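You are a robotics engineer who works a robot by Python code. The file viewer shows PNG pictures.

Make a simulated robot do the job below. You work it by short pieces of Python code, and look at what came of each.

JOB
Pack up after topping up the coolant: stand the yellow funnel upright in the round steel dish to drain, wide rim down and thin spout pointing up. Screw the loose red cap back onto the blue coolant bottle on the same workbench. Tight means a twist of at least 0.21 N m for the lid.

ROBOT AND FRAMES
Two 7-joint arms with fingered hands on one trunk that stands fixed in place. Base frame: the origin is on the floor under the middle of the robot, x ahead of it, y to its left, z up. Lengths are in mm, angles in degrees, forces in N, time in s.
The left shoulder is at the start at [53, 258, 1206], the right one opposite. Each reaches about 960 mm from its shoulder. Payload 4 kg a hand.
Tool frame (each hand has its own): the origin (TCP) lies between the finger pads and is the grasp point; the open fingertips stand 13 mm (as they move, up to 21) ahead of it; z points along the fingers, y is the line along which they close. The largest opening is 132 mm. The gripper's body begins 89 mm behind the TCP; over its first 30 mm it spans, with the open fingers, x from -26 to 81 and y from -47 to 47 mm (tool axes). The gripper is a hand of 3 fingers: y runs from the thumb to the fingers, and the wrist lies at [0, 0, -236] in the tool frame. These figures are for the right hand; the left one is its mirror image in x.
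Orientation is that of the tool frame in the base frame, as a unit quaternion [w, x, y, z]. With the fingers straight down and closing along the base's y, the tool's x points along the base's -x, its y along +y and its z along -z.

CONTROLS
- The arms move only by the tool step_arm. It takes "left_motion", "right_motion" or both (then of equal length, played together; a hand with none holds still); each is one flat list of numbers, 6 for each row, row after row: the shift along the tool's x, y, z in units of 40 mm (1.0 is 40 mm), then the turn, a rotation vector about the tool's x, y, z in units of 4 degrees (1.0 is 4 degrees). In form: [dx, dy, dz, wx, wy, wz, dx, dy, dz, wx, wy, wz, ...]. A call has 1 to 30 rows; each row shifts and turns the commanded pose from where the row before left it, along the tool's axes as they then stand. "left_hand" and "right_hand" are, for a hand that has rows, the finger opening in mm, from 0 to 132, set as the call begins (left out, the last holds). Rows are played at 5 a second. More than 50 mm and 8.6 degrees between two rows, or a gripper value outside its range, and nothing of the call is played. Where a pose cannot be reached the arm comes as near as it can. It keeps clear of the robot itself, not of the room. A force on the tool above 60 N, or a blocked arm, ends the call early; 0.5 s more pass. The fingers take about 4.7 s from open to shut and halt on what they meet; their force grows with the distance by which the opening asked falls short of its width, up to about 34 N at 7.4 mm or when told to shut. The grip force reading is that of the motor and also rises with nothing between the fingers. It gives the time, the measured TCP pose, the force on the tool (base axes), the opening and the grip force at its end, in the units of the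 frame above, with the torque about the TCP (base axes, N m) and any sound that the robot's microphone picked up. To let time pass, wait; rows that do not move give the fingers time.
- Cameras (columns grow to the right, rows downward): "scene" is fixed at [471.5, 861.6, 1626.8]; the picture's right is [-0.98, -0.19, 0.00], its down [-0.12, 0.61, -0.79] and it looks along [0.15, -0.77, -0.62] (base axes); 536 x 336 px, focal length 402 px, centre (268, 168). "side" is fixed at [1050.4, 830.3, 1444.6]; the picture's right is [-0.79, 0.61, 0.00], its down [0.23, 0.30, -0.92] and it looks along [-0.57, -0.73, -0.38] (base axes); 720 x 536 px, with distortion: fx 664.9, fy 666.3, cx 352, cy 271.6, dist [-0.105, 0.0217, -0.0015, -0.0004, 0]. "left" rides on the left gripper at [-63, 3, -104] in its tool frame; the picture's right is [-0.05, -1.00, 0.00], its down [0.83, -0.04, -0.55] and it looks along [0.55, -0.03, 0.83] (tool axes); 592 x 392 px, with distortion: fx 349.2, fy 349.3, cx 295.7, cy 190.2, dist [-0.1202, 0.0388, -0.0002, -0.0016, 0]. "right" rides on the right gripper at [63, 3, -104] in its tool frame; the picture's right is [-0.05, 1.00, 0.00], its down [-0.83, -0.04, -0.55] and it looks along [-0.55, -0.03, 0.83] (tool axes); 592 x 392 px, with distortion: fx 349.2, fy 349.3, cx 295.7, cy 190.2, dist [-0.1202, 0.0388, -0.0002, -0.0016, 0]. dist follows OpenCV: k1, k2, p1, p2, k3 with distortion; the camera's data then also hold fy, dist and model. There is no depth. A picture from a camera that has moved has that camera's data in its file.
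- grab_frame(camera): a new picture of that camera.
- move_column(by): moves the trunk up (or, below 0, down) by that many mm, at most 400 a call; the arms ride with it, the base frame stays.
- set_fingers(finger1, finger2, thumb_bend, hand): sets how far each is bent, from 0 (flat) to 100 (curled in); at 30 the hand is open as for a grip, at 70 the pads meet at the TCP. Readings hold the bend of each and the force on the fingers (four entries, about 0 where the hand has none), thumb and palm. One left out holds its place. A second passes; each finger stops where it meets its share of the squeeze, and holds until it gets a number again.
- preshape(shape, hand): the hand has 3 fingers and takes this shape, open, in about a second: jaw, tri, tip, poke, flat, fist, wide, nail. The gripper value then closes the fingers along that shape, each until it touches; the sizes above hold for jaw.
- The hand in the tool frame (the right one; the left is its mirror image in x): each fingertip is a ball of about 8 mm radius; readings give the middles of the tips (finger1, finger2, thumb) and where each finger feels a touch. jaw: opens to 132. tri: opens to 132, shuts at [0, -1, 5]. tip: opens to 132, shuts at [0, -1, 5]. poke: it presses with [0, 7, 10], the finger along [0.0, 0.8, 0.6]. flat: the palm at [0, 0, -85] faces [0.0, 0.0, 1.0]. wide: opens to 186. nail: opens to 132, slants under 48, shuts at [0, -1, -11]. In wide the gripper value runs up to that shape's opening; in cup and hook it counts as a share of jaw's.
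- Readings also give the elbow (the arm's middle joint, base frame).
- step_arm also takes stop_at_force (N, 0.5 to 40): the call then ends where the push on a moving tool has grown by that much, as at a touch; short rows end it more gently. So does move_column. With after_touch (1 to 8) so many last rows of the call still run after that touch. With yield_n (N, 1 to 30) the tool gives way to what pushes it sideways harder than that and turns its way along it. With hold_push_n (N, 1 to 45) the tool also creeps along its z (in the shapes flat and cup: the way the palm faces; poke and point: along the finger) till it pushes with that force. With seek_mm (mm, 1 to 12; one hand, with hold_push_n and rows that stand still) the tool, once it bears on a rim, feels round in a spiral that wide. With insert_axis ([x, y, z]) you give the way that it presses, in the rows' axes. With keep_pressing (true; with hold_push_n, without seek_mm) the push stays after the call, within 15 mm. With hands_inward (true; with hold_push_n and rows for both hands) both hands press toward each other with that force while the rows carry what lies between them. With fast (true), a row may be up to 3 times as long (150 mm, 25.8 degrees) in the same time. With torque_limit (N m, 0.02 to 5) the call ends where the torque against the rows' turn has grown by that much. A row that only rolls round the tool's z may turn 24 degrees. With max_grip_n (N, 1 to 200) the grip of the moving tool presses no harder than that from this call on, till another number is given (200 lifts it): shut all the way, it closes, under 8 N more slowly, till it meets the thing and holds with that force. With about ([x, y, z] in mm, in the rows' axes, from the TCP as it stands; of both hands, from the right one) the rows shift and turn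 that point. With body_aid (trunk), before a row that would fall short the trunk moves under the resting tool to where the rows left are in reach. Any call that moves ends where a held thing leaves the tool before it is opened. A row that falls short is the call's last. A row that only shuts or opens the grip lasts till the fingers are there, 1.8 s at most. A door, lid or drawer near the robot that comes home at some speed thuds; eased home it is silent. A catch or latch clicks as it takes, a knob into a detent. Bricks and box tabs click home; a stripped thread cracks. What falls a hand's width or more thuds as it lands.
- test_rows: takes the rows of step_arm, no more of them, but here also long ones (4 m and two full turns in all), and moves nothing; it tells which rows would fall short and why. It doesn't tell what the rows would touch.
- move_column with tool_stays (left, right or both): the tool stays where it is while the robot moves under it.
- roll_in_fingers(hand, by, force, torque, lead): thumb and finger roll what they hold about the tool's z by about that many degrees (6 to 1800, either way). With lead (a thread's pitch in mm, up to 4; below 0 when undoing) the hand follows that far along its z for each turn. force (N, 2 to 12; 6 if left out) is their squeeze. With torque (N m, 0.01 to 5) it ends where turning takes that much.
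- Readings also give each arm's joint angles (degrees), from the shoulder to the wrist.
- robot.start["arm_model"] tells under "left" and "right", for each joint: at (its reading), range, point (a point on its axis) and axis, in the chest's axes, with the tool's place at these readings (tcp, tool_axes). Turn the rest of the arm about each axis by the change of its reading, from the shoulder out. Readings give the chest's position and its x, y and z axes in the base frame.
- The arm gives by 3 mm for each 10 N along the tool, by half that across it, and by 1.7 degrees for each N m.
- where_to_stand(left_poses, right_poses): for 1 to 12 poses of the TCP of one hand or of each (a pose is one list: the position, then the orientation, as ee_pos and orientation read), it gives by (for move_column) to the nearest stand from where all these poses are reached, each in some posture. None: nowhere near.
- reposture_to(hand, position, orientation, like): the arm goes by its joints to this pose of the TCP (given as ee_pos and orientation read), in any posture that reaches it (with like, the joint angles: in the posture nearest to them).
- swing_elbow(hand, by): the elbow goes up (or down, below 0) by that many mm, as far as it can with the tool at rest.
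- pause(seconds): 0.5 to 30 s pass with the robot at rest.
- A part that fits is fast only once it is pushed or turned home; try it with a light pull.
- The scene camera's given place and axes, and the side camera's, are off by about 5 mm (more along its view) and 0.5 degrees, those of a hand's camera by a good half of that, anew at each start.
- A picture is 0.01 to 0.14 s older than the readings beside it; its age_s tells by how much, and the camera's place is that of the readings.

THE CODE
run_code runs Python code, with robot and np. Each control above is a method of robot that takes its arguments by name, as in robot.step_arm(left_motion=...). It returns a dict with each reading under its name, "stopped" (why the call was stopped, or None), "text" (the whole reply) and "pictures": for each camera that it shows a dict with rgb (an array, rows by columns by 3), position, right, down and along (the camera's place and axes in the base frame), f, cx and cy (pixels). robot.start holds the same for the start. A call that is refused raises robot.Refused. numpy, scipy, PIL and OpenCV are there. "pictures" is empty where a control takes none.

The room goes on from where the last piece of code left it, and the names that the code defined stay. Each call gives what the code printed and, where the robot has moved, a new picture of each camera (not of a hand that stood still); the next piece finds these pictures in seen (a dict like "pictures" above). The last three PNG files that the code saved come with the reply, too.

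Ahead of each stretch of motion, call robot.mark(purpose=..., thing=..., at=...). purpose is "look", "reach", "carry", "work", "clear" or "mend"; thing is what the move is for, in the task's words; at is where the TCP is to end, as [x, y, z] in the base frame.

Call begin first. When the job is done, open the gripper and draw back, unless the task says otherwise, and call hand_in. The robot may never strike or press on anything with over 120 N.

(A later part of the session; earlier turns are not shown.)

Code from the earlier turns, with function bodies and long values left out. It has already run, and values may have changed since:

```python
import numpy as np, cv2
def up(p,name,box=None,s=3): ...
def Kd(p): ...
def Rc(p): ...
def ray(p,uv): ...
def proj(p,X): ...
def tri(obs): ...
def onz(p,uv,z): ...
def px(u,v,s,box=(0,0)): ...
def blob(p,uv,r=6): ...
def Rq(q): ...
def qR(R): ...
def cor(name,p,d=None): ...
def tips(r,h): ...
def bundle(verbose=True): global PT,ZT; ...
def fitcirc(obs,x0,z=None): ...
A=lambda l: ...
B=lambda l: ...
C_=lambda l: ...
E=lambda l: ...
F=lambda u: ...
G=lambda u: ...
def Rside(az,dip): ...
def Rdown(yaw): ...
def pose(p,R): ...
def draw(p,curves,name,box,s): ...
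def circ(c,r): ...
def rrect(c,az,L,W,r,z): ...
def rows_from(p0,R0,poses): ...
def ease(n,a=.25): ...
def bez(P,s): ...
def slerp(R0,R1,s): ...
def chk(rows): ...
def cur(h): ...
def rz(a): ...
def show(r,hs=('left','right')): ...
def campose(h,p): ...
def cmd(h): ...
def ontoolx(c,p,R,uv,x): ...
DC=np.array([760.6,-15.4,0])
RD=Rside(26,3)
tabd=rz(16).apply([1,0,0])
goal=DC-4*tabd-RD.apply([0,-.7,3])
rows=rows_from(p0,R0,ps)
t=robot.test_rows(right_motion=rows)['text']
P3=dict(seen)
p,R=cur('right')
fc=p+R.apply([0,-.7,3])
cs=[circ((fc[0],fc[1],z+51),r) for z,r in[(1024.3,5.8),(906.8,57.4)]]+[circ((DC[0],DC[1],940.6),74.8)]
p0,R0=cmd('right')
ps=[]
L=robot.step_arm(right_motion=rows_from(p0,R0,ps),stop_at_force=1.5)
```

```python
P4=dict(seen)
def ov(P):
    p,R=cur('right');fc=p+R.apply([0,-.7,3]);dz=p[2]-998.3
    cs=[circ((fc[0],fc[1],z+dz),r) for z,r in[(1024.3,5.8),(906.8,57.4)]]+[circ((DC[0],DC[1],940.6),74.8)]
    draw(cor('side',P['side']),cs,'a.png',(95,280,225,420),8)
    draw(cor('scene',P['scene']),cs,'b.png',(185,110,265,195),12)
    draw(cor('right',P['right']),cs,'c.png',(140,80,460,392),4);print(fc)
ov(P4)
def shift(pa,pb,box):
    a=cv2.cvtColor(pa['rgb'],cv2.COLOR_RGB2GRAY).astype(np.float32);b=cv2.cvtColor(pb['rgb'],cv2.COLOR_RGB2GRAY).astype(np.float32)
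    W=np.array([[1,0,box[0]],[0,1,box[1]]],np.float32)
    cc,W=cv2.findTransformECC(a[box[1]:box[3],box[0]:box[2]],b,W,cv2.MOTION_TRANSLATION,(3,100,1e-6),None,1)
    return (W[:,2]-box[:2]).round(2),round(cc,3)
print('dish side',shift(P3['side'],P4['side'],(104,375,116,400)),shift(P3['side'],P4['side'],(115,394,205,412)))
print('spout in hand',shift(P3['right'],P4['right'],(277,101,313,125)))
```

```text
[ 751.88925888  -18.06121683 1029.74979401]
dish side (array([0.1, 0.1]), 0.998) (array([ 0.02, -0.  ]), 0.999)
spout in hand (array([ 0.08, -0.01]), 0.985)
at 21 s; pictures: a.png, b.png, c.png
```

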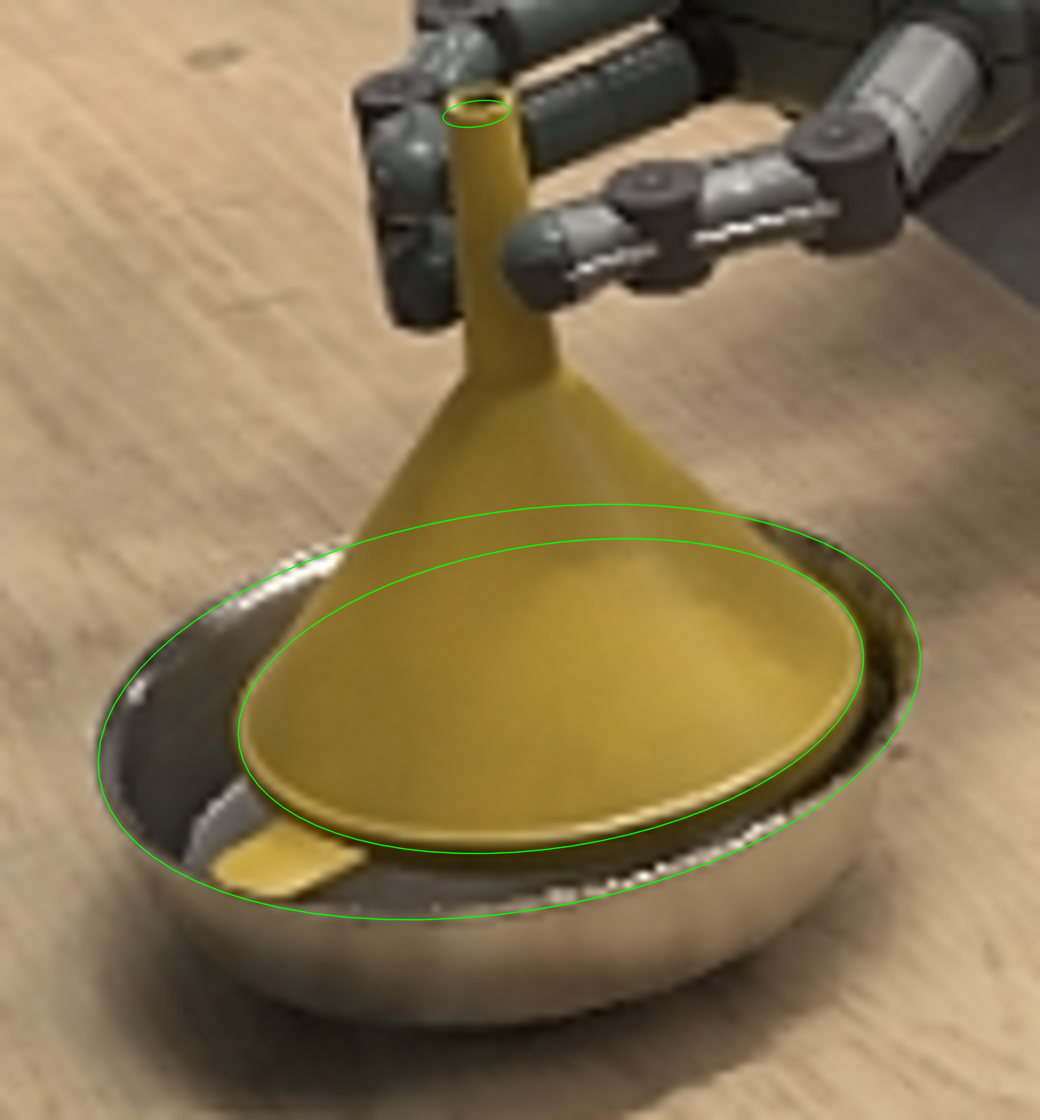

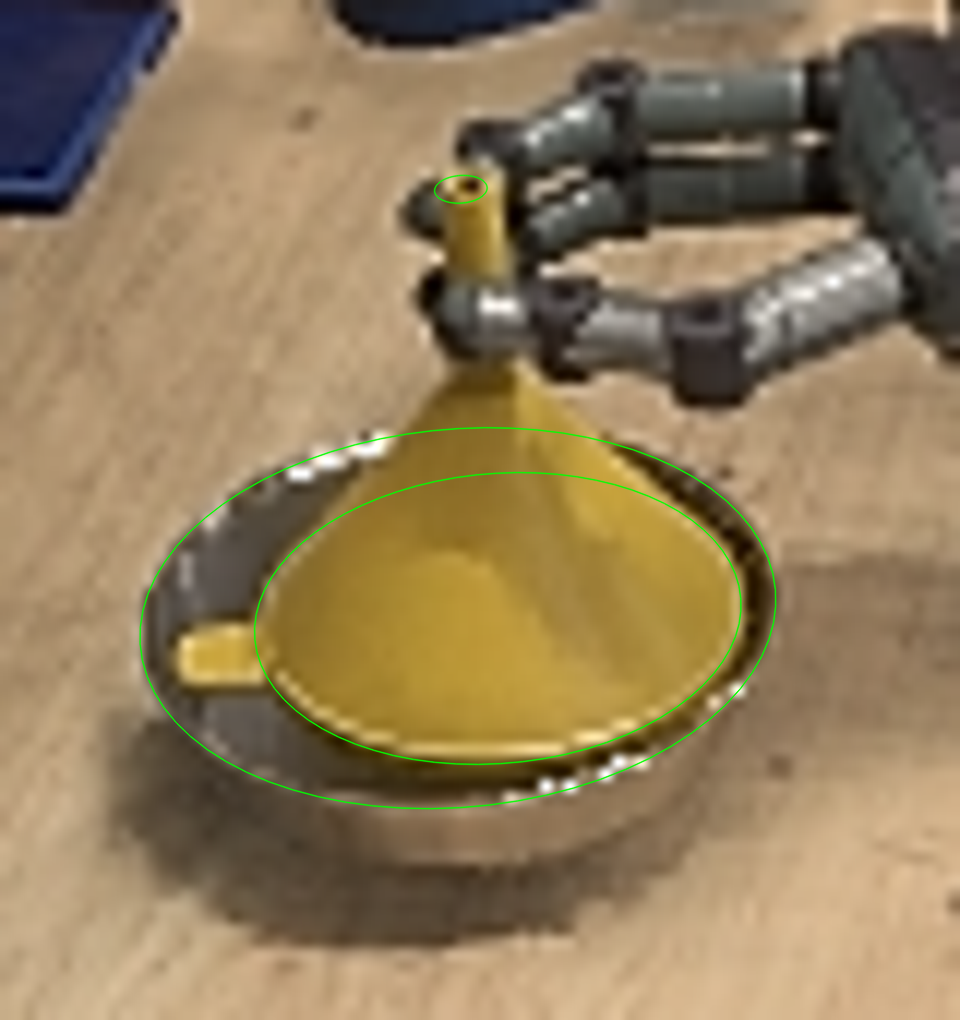

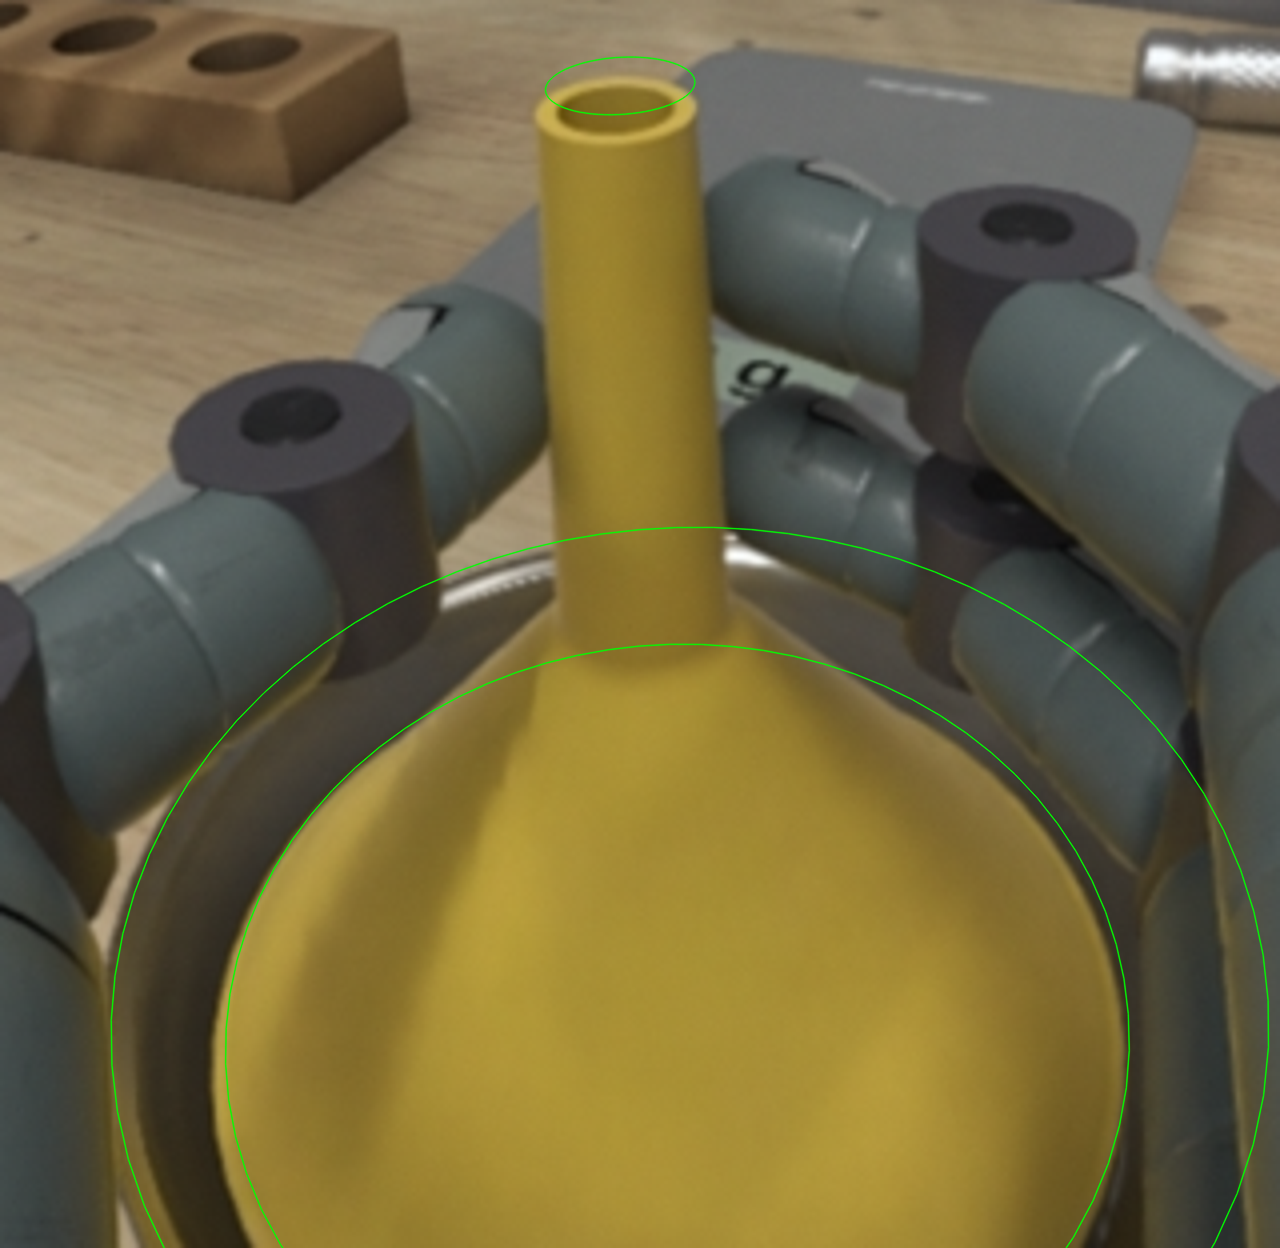

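```python
p0,R0=cmd('right');print(p0)
ps=[]
for z,off in[(927,7),(923,6),(919,4.5),(916,3.5),(913,3),(911,3),(909.5,3)]:
    g=DC-off*tabd-RD.apply([0,-.7,3]);g[2]=z+98;ps.append((g,RD))
L=robot.step_arm(right_motion=rows_from(p0,R0,ps),stop_at_force=3);show(L,['right'])
P5={c:robot.grab_frame(camera=c)['pictures'][c] for c in ['scene','side','right']}
ov(P5)
print('dish side',shift(P3['side'],P5['side'],(104,375,116,400)),shift(P3['side'],P5['side'],(115,394,205,412)))
print('spout in hand',shift(P3['right'],P5['right'],(277,101,313,125)))
```

```text
[ 749.618367    -19.84759698 1030.61729842]
t 21.9 stopped stopped in row 2 (right hand): the force on the tool changed by as much as was asked; the commanded pose now lies on the row's line, as far along as the tool got
  right ee_pos [749.3, -19.8, 1029.6]
  right orientation [-0.154, 0.706, 0.164, 0.672]
  right force [0.0, -0.4, 0.7]
  right wrist_torque [0.0, -0.01, 0.04]
  right width 12.5
  right finger_force 9.4
  right finger forces [4.6, 4.7, 0.1, 0.0, 8.4, 0.0]
  right fingertips [[12.0, 12.8, 4.6], [-11.8, 14.4, 4.9], [-0.4, -15.7, 4.0]]
  right joint angles [47.7, 15.4, -20.9, 109.1, -158.2, 44.3, -82.1]
  right elbow [298.1, -337.7, 829.7]
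 | t: 21.9
 | right_touch: [[11.0, 8.2, 4.4], [-11.7, 7.9, 4.2], [0.1, -8.8, 1.7]]
 | right joints allow a turn about the tool's z of: [70.0, -130.0]
 | trunk travel left (down, up): [-138.0, 324.0]
 | chest position: [68.7, 8.6, 1101.3]
 | chest axes: [[0.962, -0.002, -0.2731], [0.0001, 1.0, -0.0069], [0.2731, 0.0066, 0.962]]
 | stopped in row 2 (right hand): the force on the tool changed by as much as was asked; the commanded pose now lies on the row's line, as far along as the tool got
[ 751.68656689  -17.85804971 1029.44792251]
dish side (array([ 0.01, -0.05]), 0.998) (array([ 0.03, -0.01]), 0.999)
spout in hand (array([-0.41,  0.02]), 0.987)
at 22 s; pictures: scene, side, a.png, b.png, c.png
```

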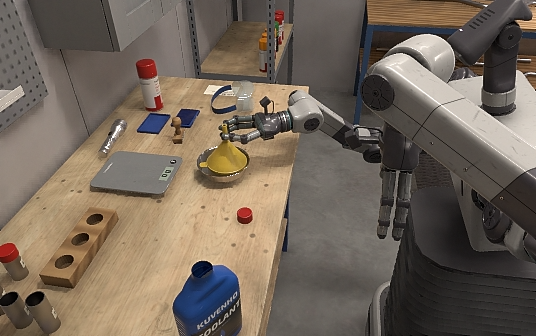

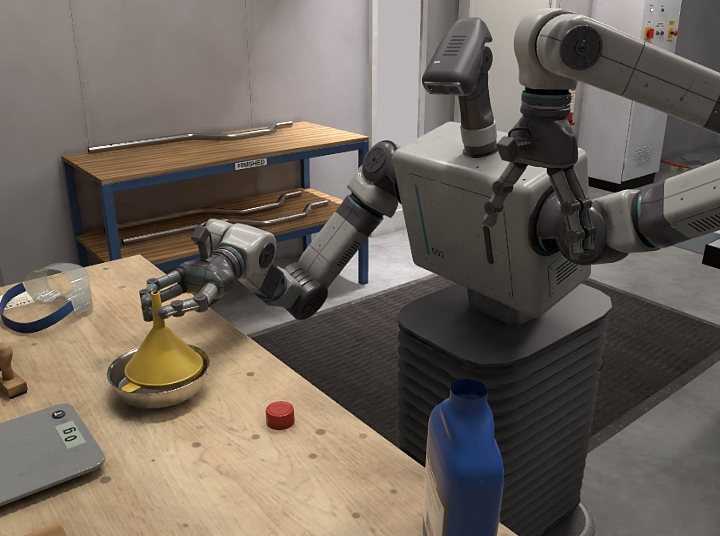

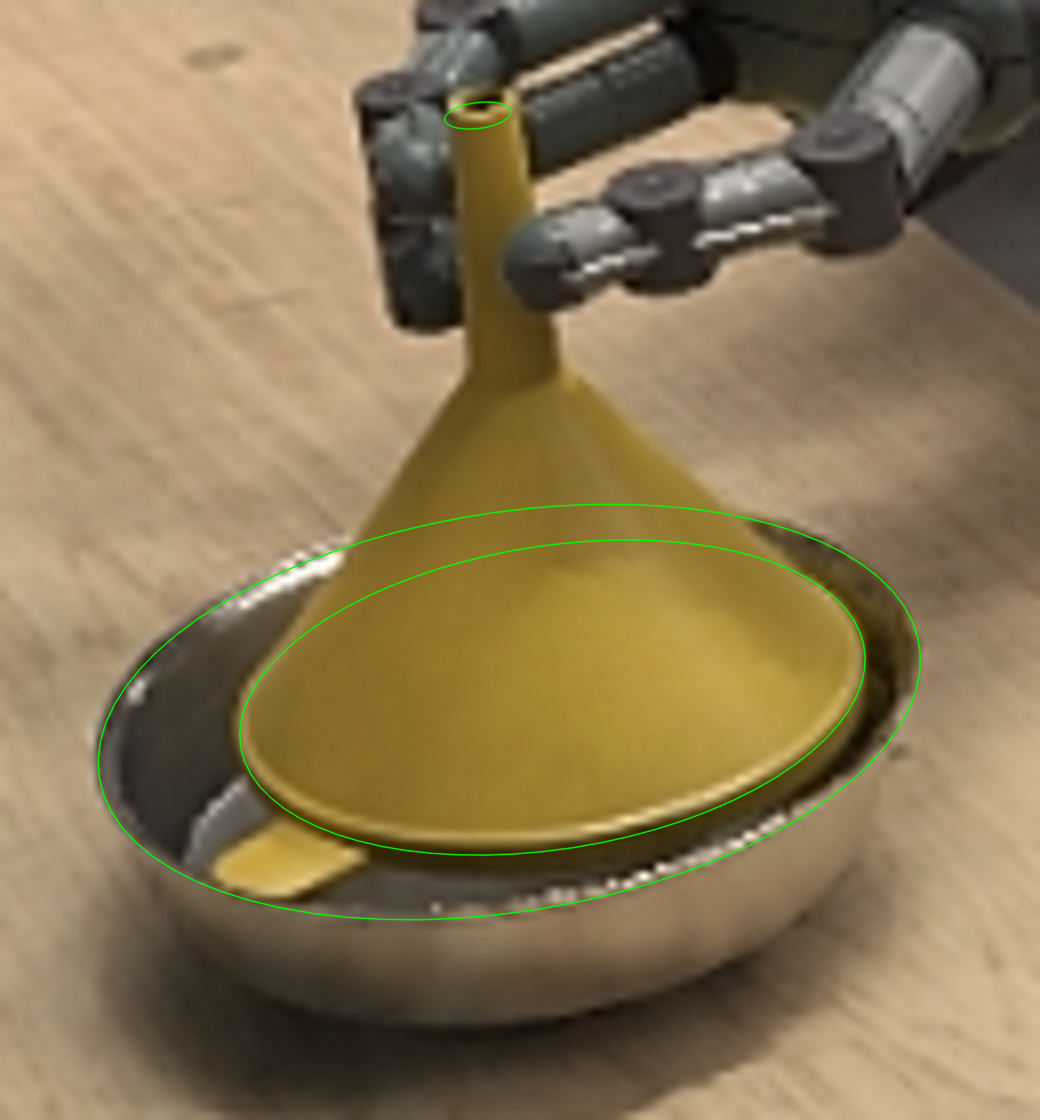

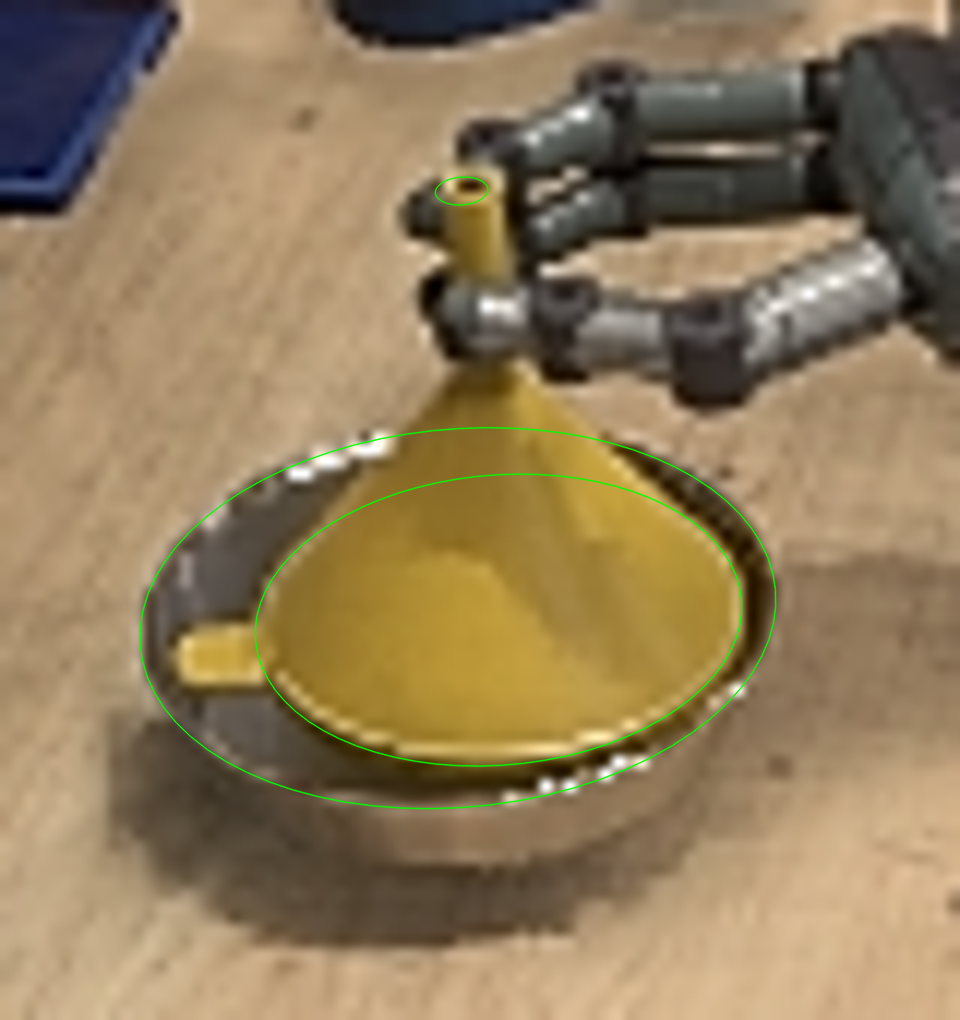

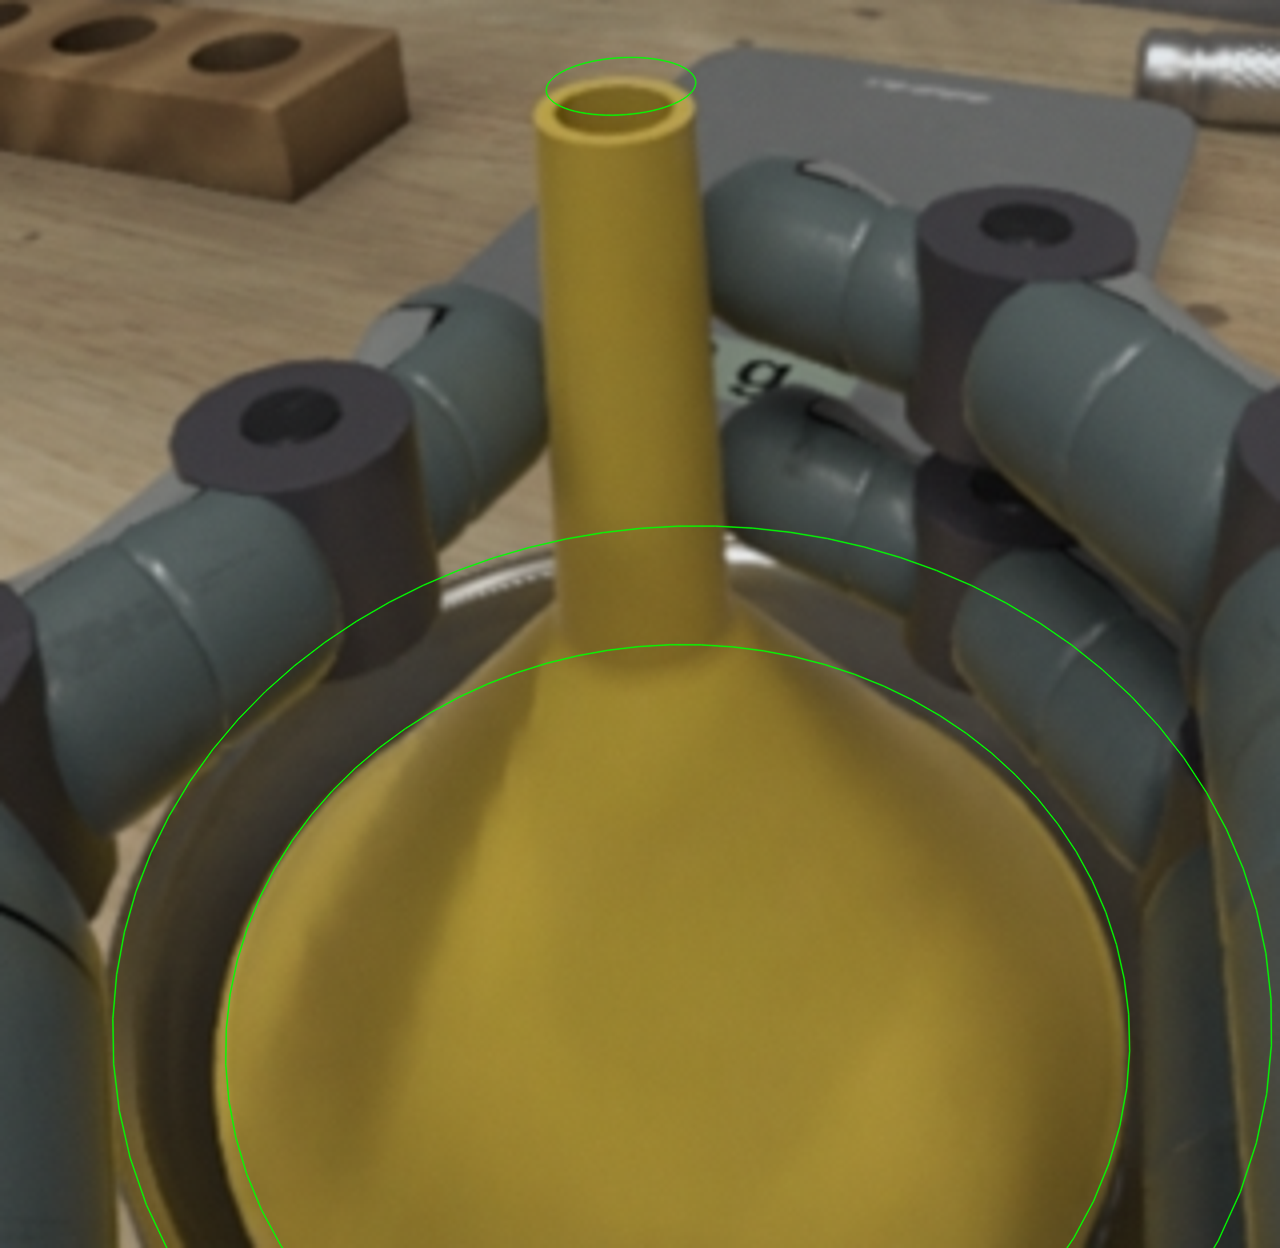

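```python
p0,R0=cmd('right');print(p0)
ps=[(p0+tabd*d,R0) for d in(1.7,3.4,3.4,3.4,3.4)]
L=robot.step_arm(right_motion=np.round(rows_from(p0,R0,ps),6).tolist(),stop_at_force=4);show(L,['right'])
def grab(cs=('scene','side','right')): return {c:robot.grab_frame(camera=c)['pictures'][c] for c in cs}
P6=grab()
ov(P6)
print('dish side',shift(P3['side'],P6['side'],(104,375,116,400)),shift(P3['side'],P6['side'],(115,394,205,412)))
print('spout in hand',shift(P3['right'],P6['right'],(277,101,313,125)))
print('tab',shift(P5['side'],P6['side'],(121,378,160,391)))
```

```text
[ 750.28285537  -19.52195199 1030.28021464]
t 23.0 stopped None
  right ee_pos [754.0, -19.2, 1030.7]
  right orientation [-0.155, 0.706, 0.164, 0.671]
  right force [-0.1, -0.4, -0.3]
  right wrist_torque [-0.02, 0.05, -0.02]
  right width 12.5
  right finger_force 10.0
  right finger forces [4.7, 4.4, 0.0, 0.0, 8.1, 0.0]
  right fingertips [[12.0, 12.8, 4.6], [-11.8, 14.4, 4.9], [-0.4, -15.7, 4.0]]
  right joint angles [48.2, 15.2, -21.0, 108.2, -158.0, 44.1, -82.3]
  right elbow [301.1, -335.9, 830.3]
 | t: 23.0
 | left_mean force: [0.25, 0.06, -0.11]
 | right_mean force: [-0.14, 0.09, -0.09]
 | right_touch: [[11.3, 6.4, 3.5], [-11.7, 7.9, 3.8], [0.5, -9.1, 1.9]]
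 | right joints allow a turn about the tool's z of: [70.0, -130.0]
 | trunk travel left (down, up): [-138.0, 324.0]
 | chest position: [68.9, 8.6, 1101.4]
 | chest axes: [[0.9619, -0.002, -0.2732], [0.0001, 1.0, -0.007], [0.2733, 0.0067, 0.9619]]
[ 756.3830894   -17.25394449 1030.54588044]
dish side (array([0.15, 0.07]), 0.995) (array([ 0.  , -0.01]), 0.999)
spout in hand (array([ 0.22, -2.32]), 0.868)
tab (array([1.61, 1.51]), 0.919)
at 23 s; pictures: scene, right, side, a.png, b.png, c.png
```

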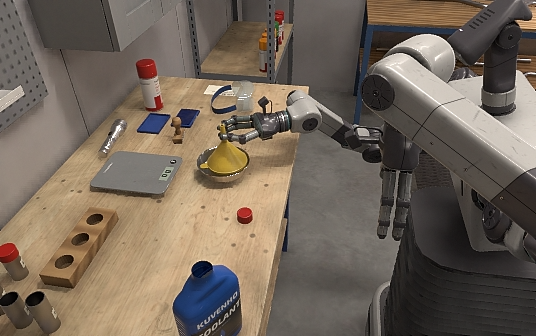

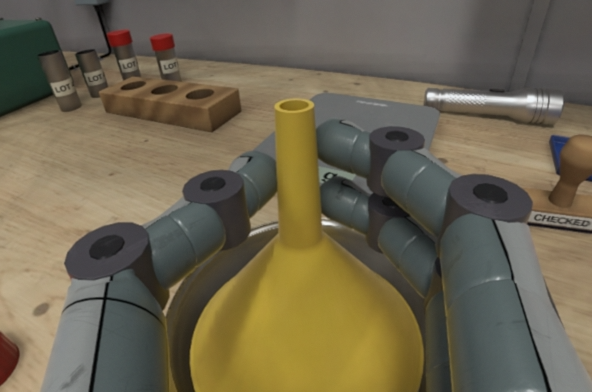

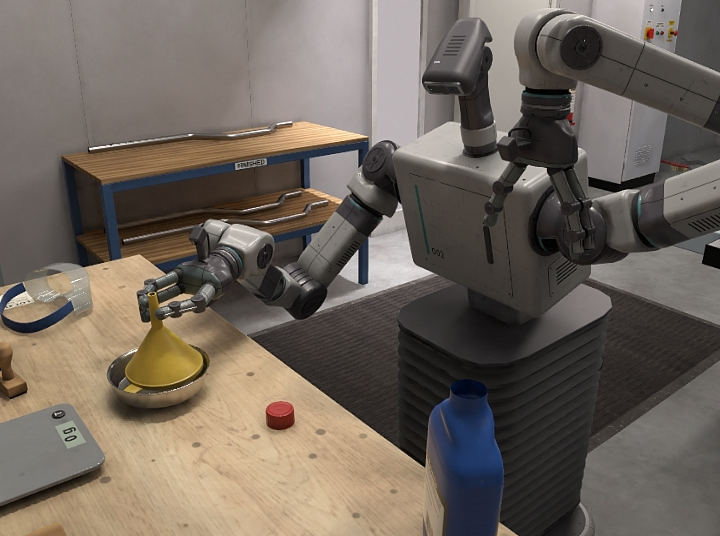

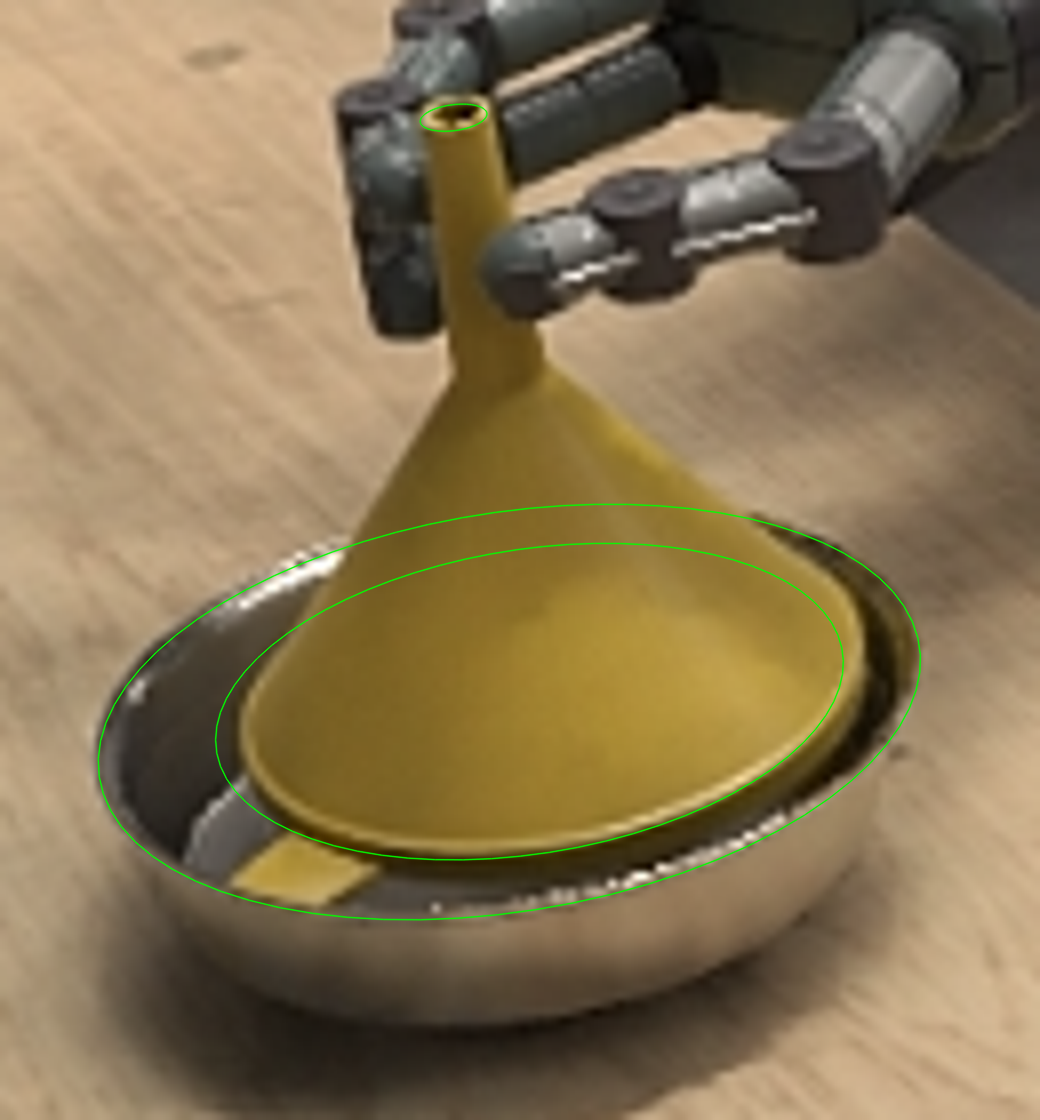

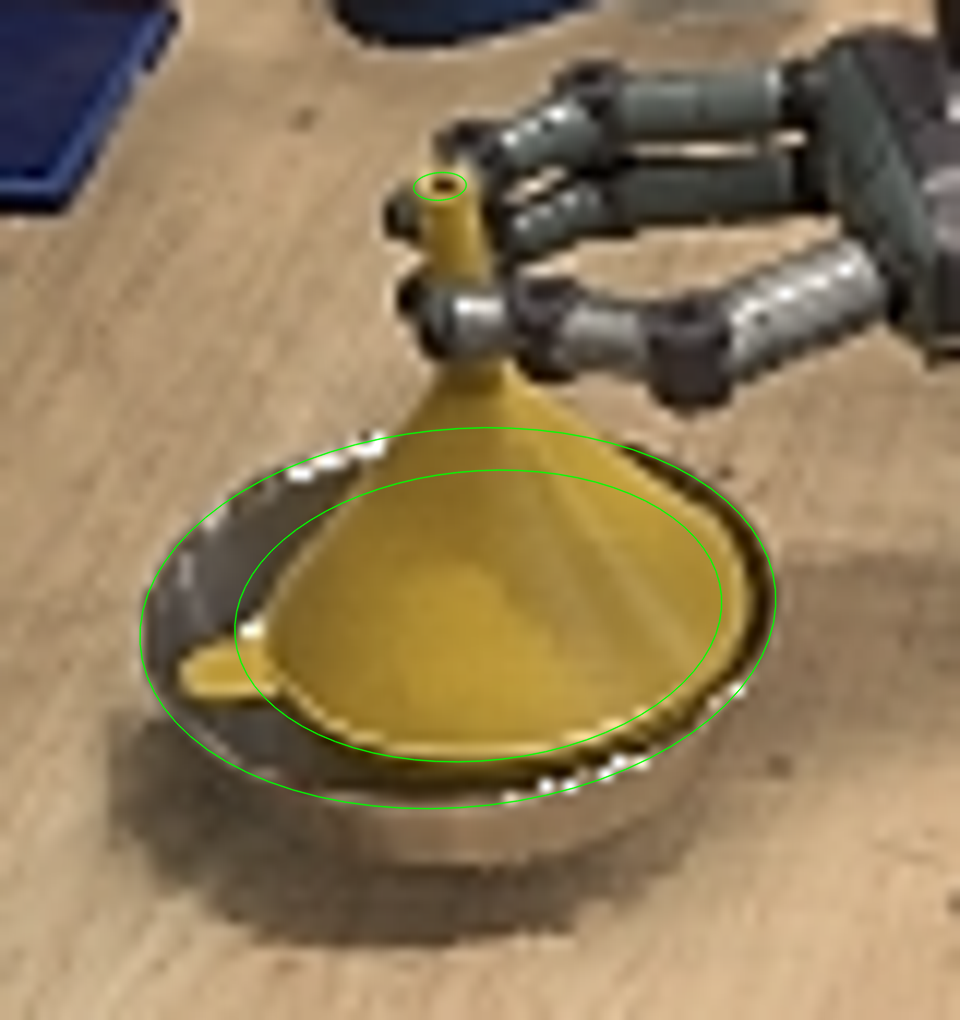

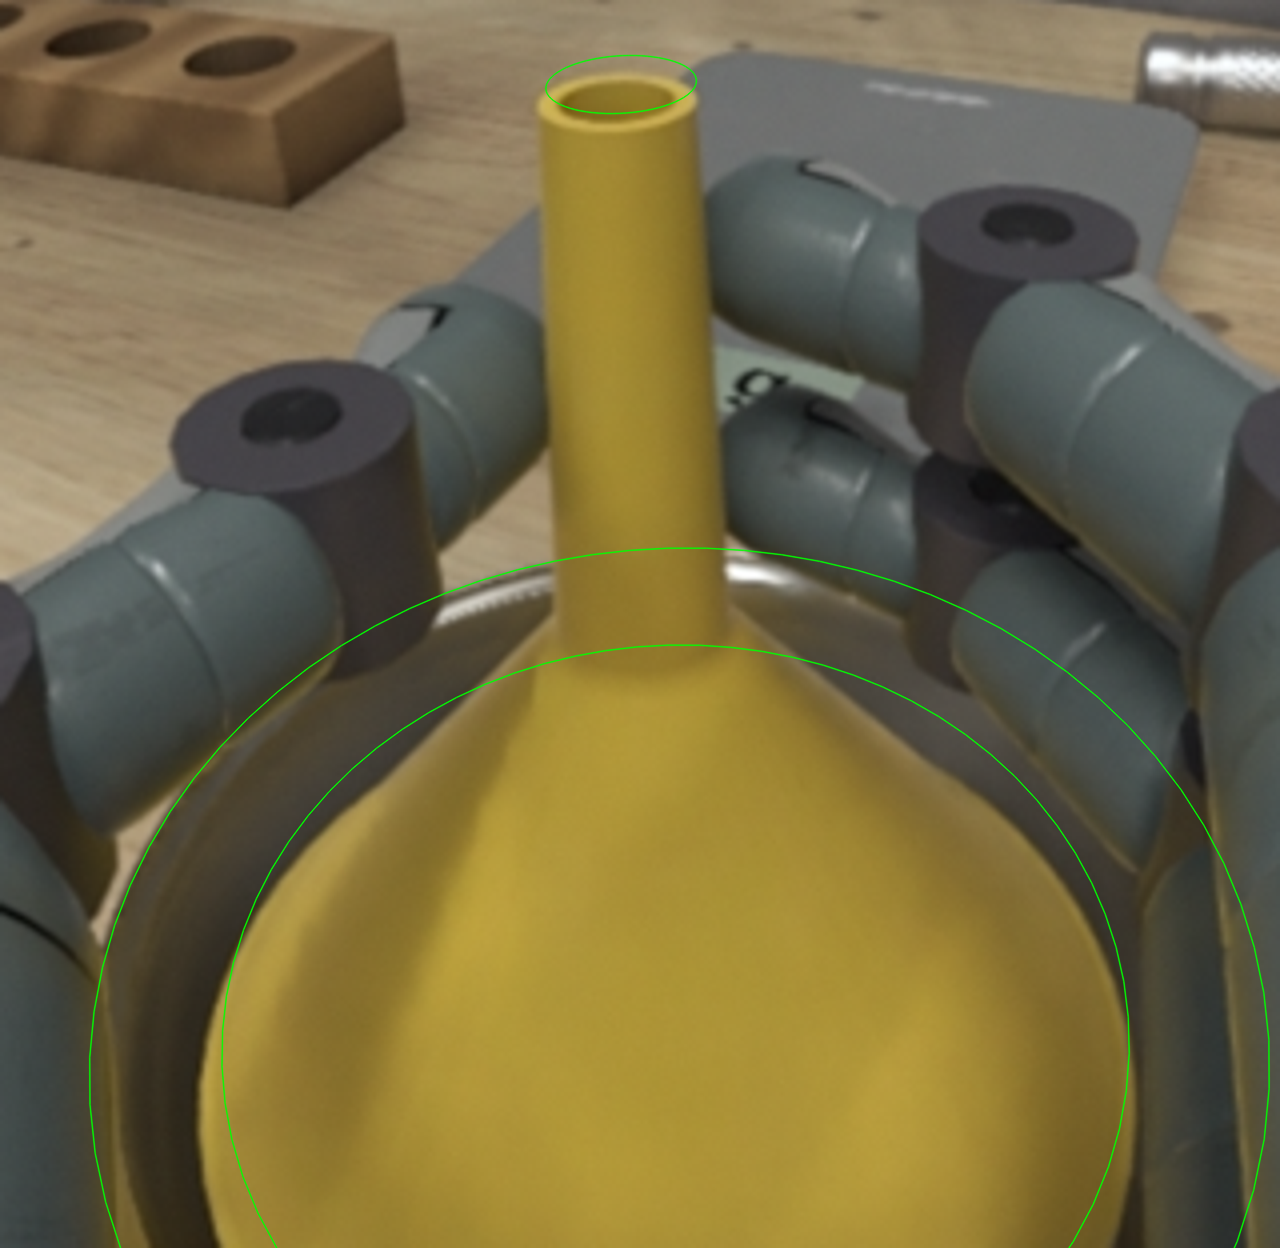

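```python
p0,R0=cmd('right');print(p0)
ps=[(p0-tabd*2+[0,0,0],R0),(p0-tabd*3.8+[0,0,-.5],R0),(p0-tabd*4+[0,0,-1.5],R0),(p0-tabd*4+[0,0,-2.5],R0),(p0-tabd*4+[0,0,-3.5],R0),(p0-tabd*4+[0,0,-5],R0)]
robot.mark(purpose='carry',thing='yellow funnel',at=[750.,-20.,1029.])
L=robot.step_arm(right_motion=np.round(rows_from(p0,R0,ps),6).tolist(),stop_at_force=3);show(L,['right'])
P7=grab()
print('spout in hand',shift(P3['right'],P7['right'],(277,101,313,125)))
if L['stopped']:
    robot.mark(purpose='clear',thing='yellow funnel',at=L['right_ee_pos'])
    L=robot.step_arm(right_motion=[0]*6,right_hand=40);show(L,['right'])
    P8=grab();ov(P8)
else: ov(P7)
```

```text
[ 753.28091953  -18.53170721 1030.29175975]
t 24.7 stopped stopped in row 6 (right hand): the force on the tool changed by as much as was asked; the commanded pose now lies on the row's line, as far along as the tool got
  right ee_pos [749.6, -20.4, 1030.7]
  right orientation [-0.154, 0.706, 0.164, 0.672]
  right force [0.0, 0.5, 0.7]
  right wrist_torque [0.02, -0.01, 0.04]
  right width 12.5
  right finger_force 9.5
  right finger forces [4.6, 4.5, 0.0, 0.0, 8.4, 0.0]
  right fingertips [[12.0, 12.8, 4.6], [-11.8, 14.4, 4.9], [-0.4, -15.7, 4.0]]
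  right joint angles [47.7, 15.5, -21.0, 109.0, -158.2, 44.2, -82.0]
  right elbow [297.7, -339.1, 827.4]
 | t: 24.7
 | right_touch: [[10.2, 6.8, 4.2], [-11.8, 7.6, 3.9], [0.1, -9.1, 1.6]]
 | right joints allow a turn about the tool's z of: [70.0, -130.0]
 | trunk travel left (down, up): [-138.0, 323.0]
 | chest position: [68.7, 8.6, 1101.4]
 | chest axes: [[0.962, -0.002, -0.2731], [0.0001, 1.0, -0.0069], [0.2731, 0.0067, 0.962]]
 | stopped in row 6 (right hand): the force on the tool changed by as much as was asked; the commanded pose now lies on the row's line, as far along as the tool got
spout in hand (array([ 0.73, -0.63]), 0.981)
t 26.0 stopped None
  right ee_pos [749.7, -20.3, 1030.4]
  right orientation [-0.155, 0.706, 0.165, 0.671]
  right force [-0.5, 0.3, 0.4]
  right wrist_torque [-0.01, 0.0, -0.01]
  right width 38.7
  right finger_force 0.0
  right finger forces [0.0, 0.1, 0.1, 0.0, 0.0, 0.0]
  right fingertips [[11.9, 28.5, 5.7], [-11.5, 27.7, 4.8], [-0.1, -29.5, 4.2]]
  right joint angles [47.7, 15.5, -21.0, 109.1, -158.2, 44.2, -82.0]
  right elbow [297.7, -339.1, 827.4]
 | t: 26.0
 | left_mean force: [-0.12, -0.13, 0.14]
 | right_mean force: [-0.22, -0.19, 0.57]
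 | right joints allow a turn about the tool's z of: [70.0, -130.0]
 | trunk travel left (down, up): [-138.0, 323.0]
 | chest position: [68.9, 8.6, 1101.4]
 | chest axes: [[0.9619, -0.002, -0.2732], [0.0001, 1.0, -0.007], [0.2732, 0.0067, 0.9619]]
[ 752.08038677  -18.35078881 1030.24400461]
at 26 s; pictures: scene, right, side, a.png, b.png, c.png
```

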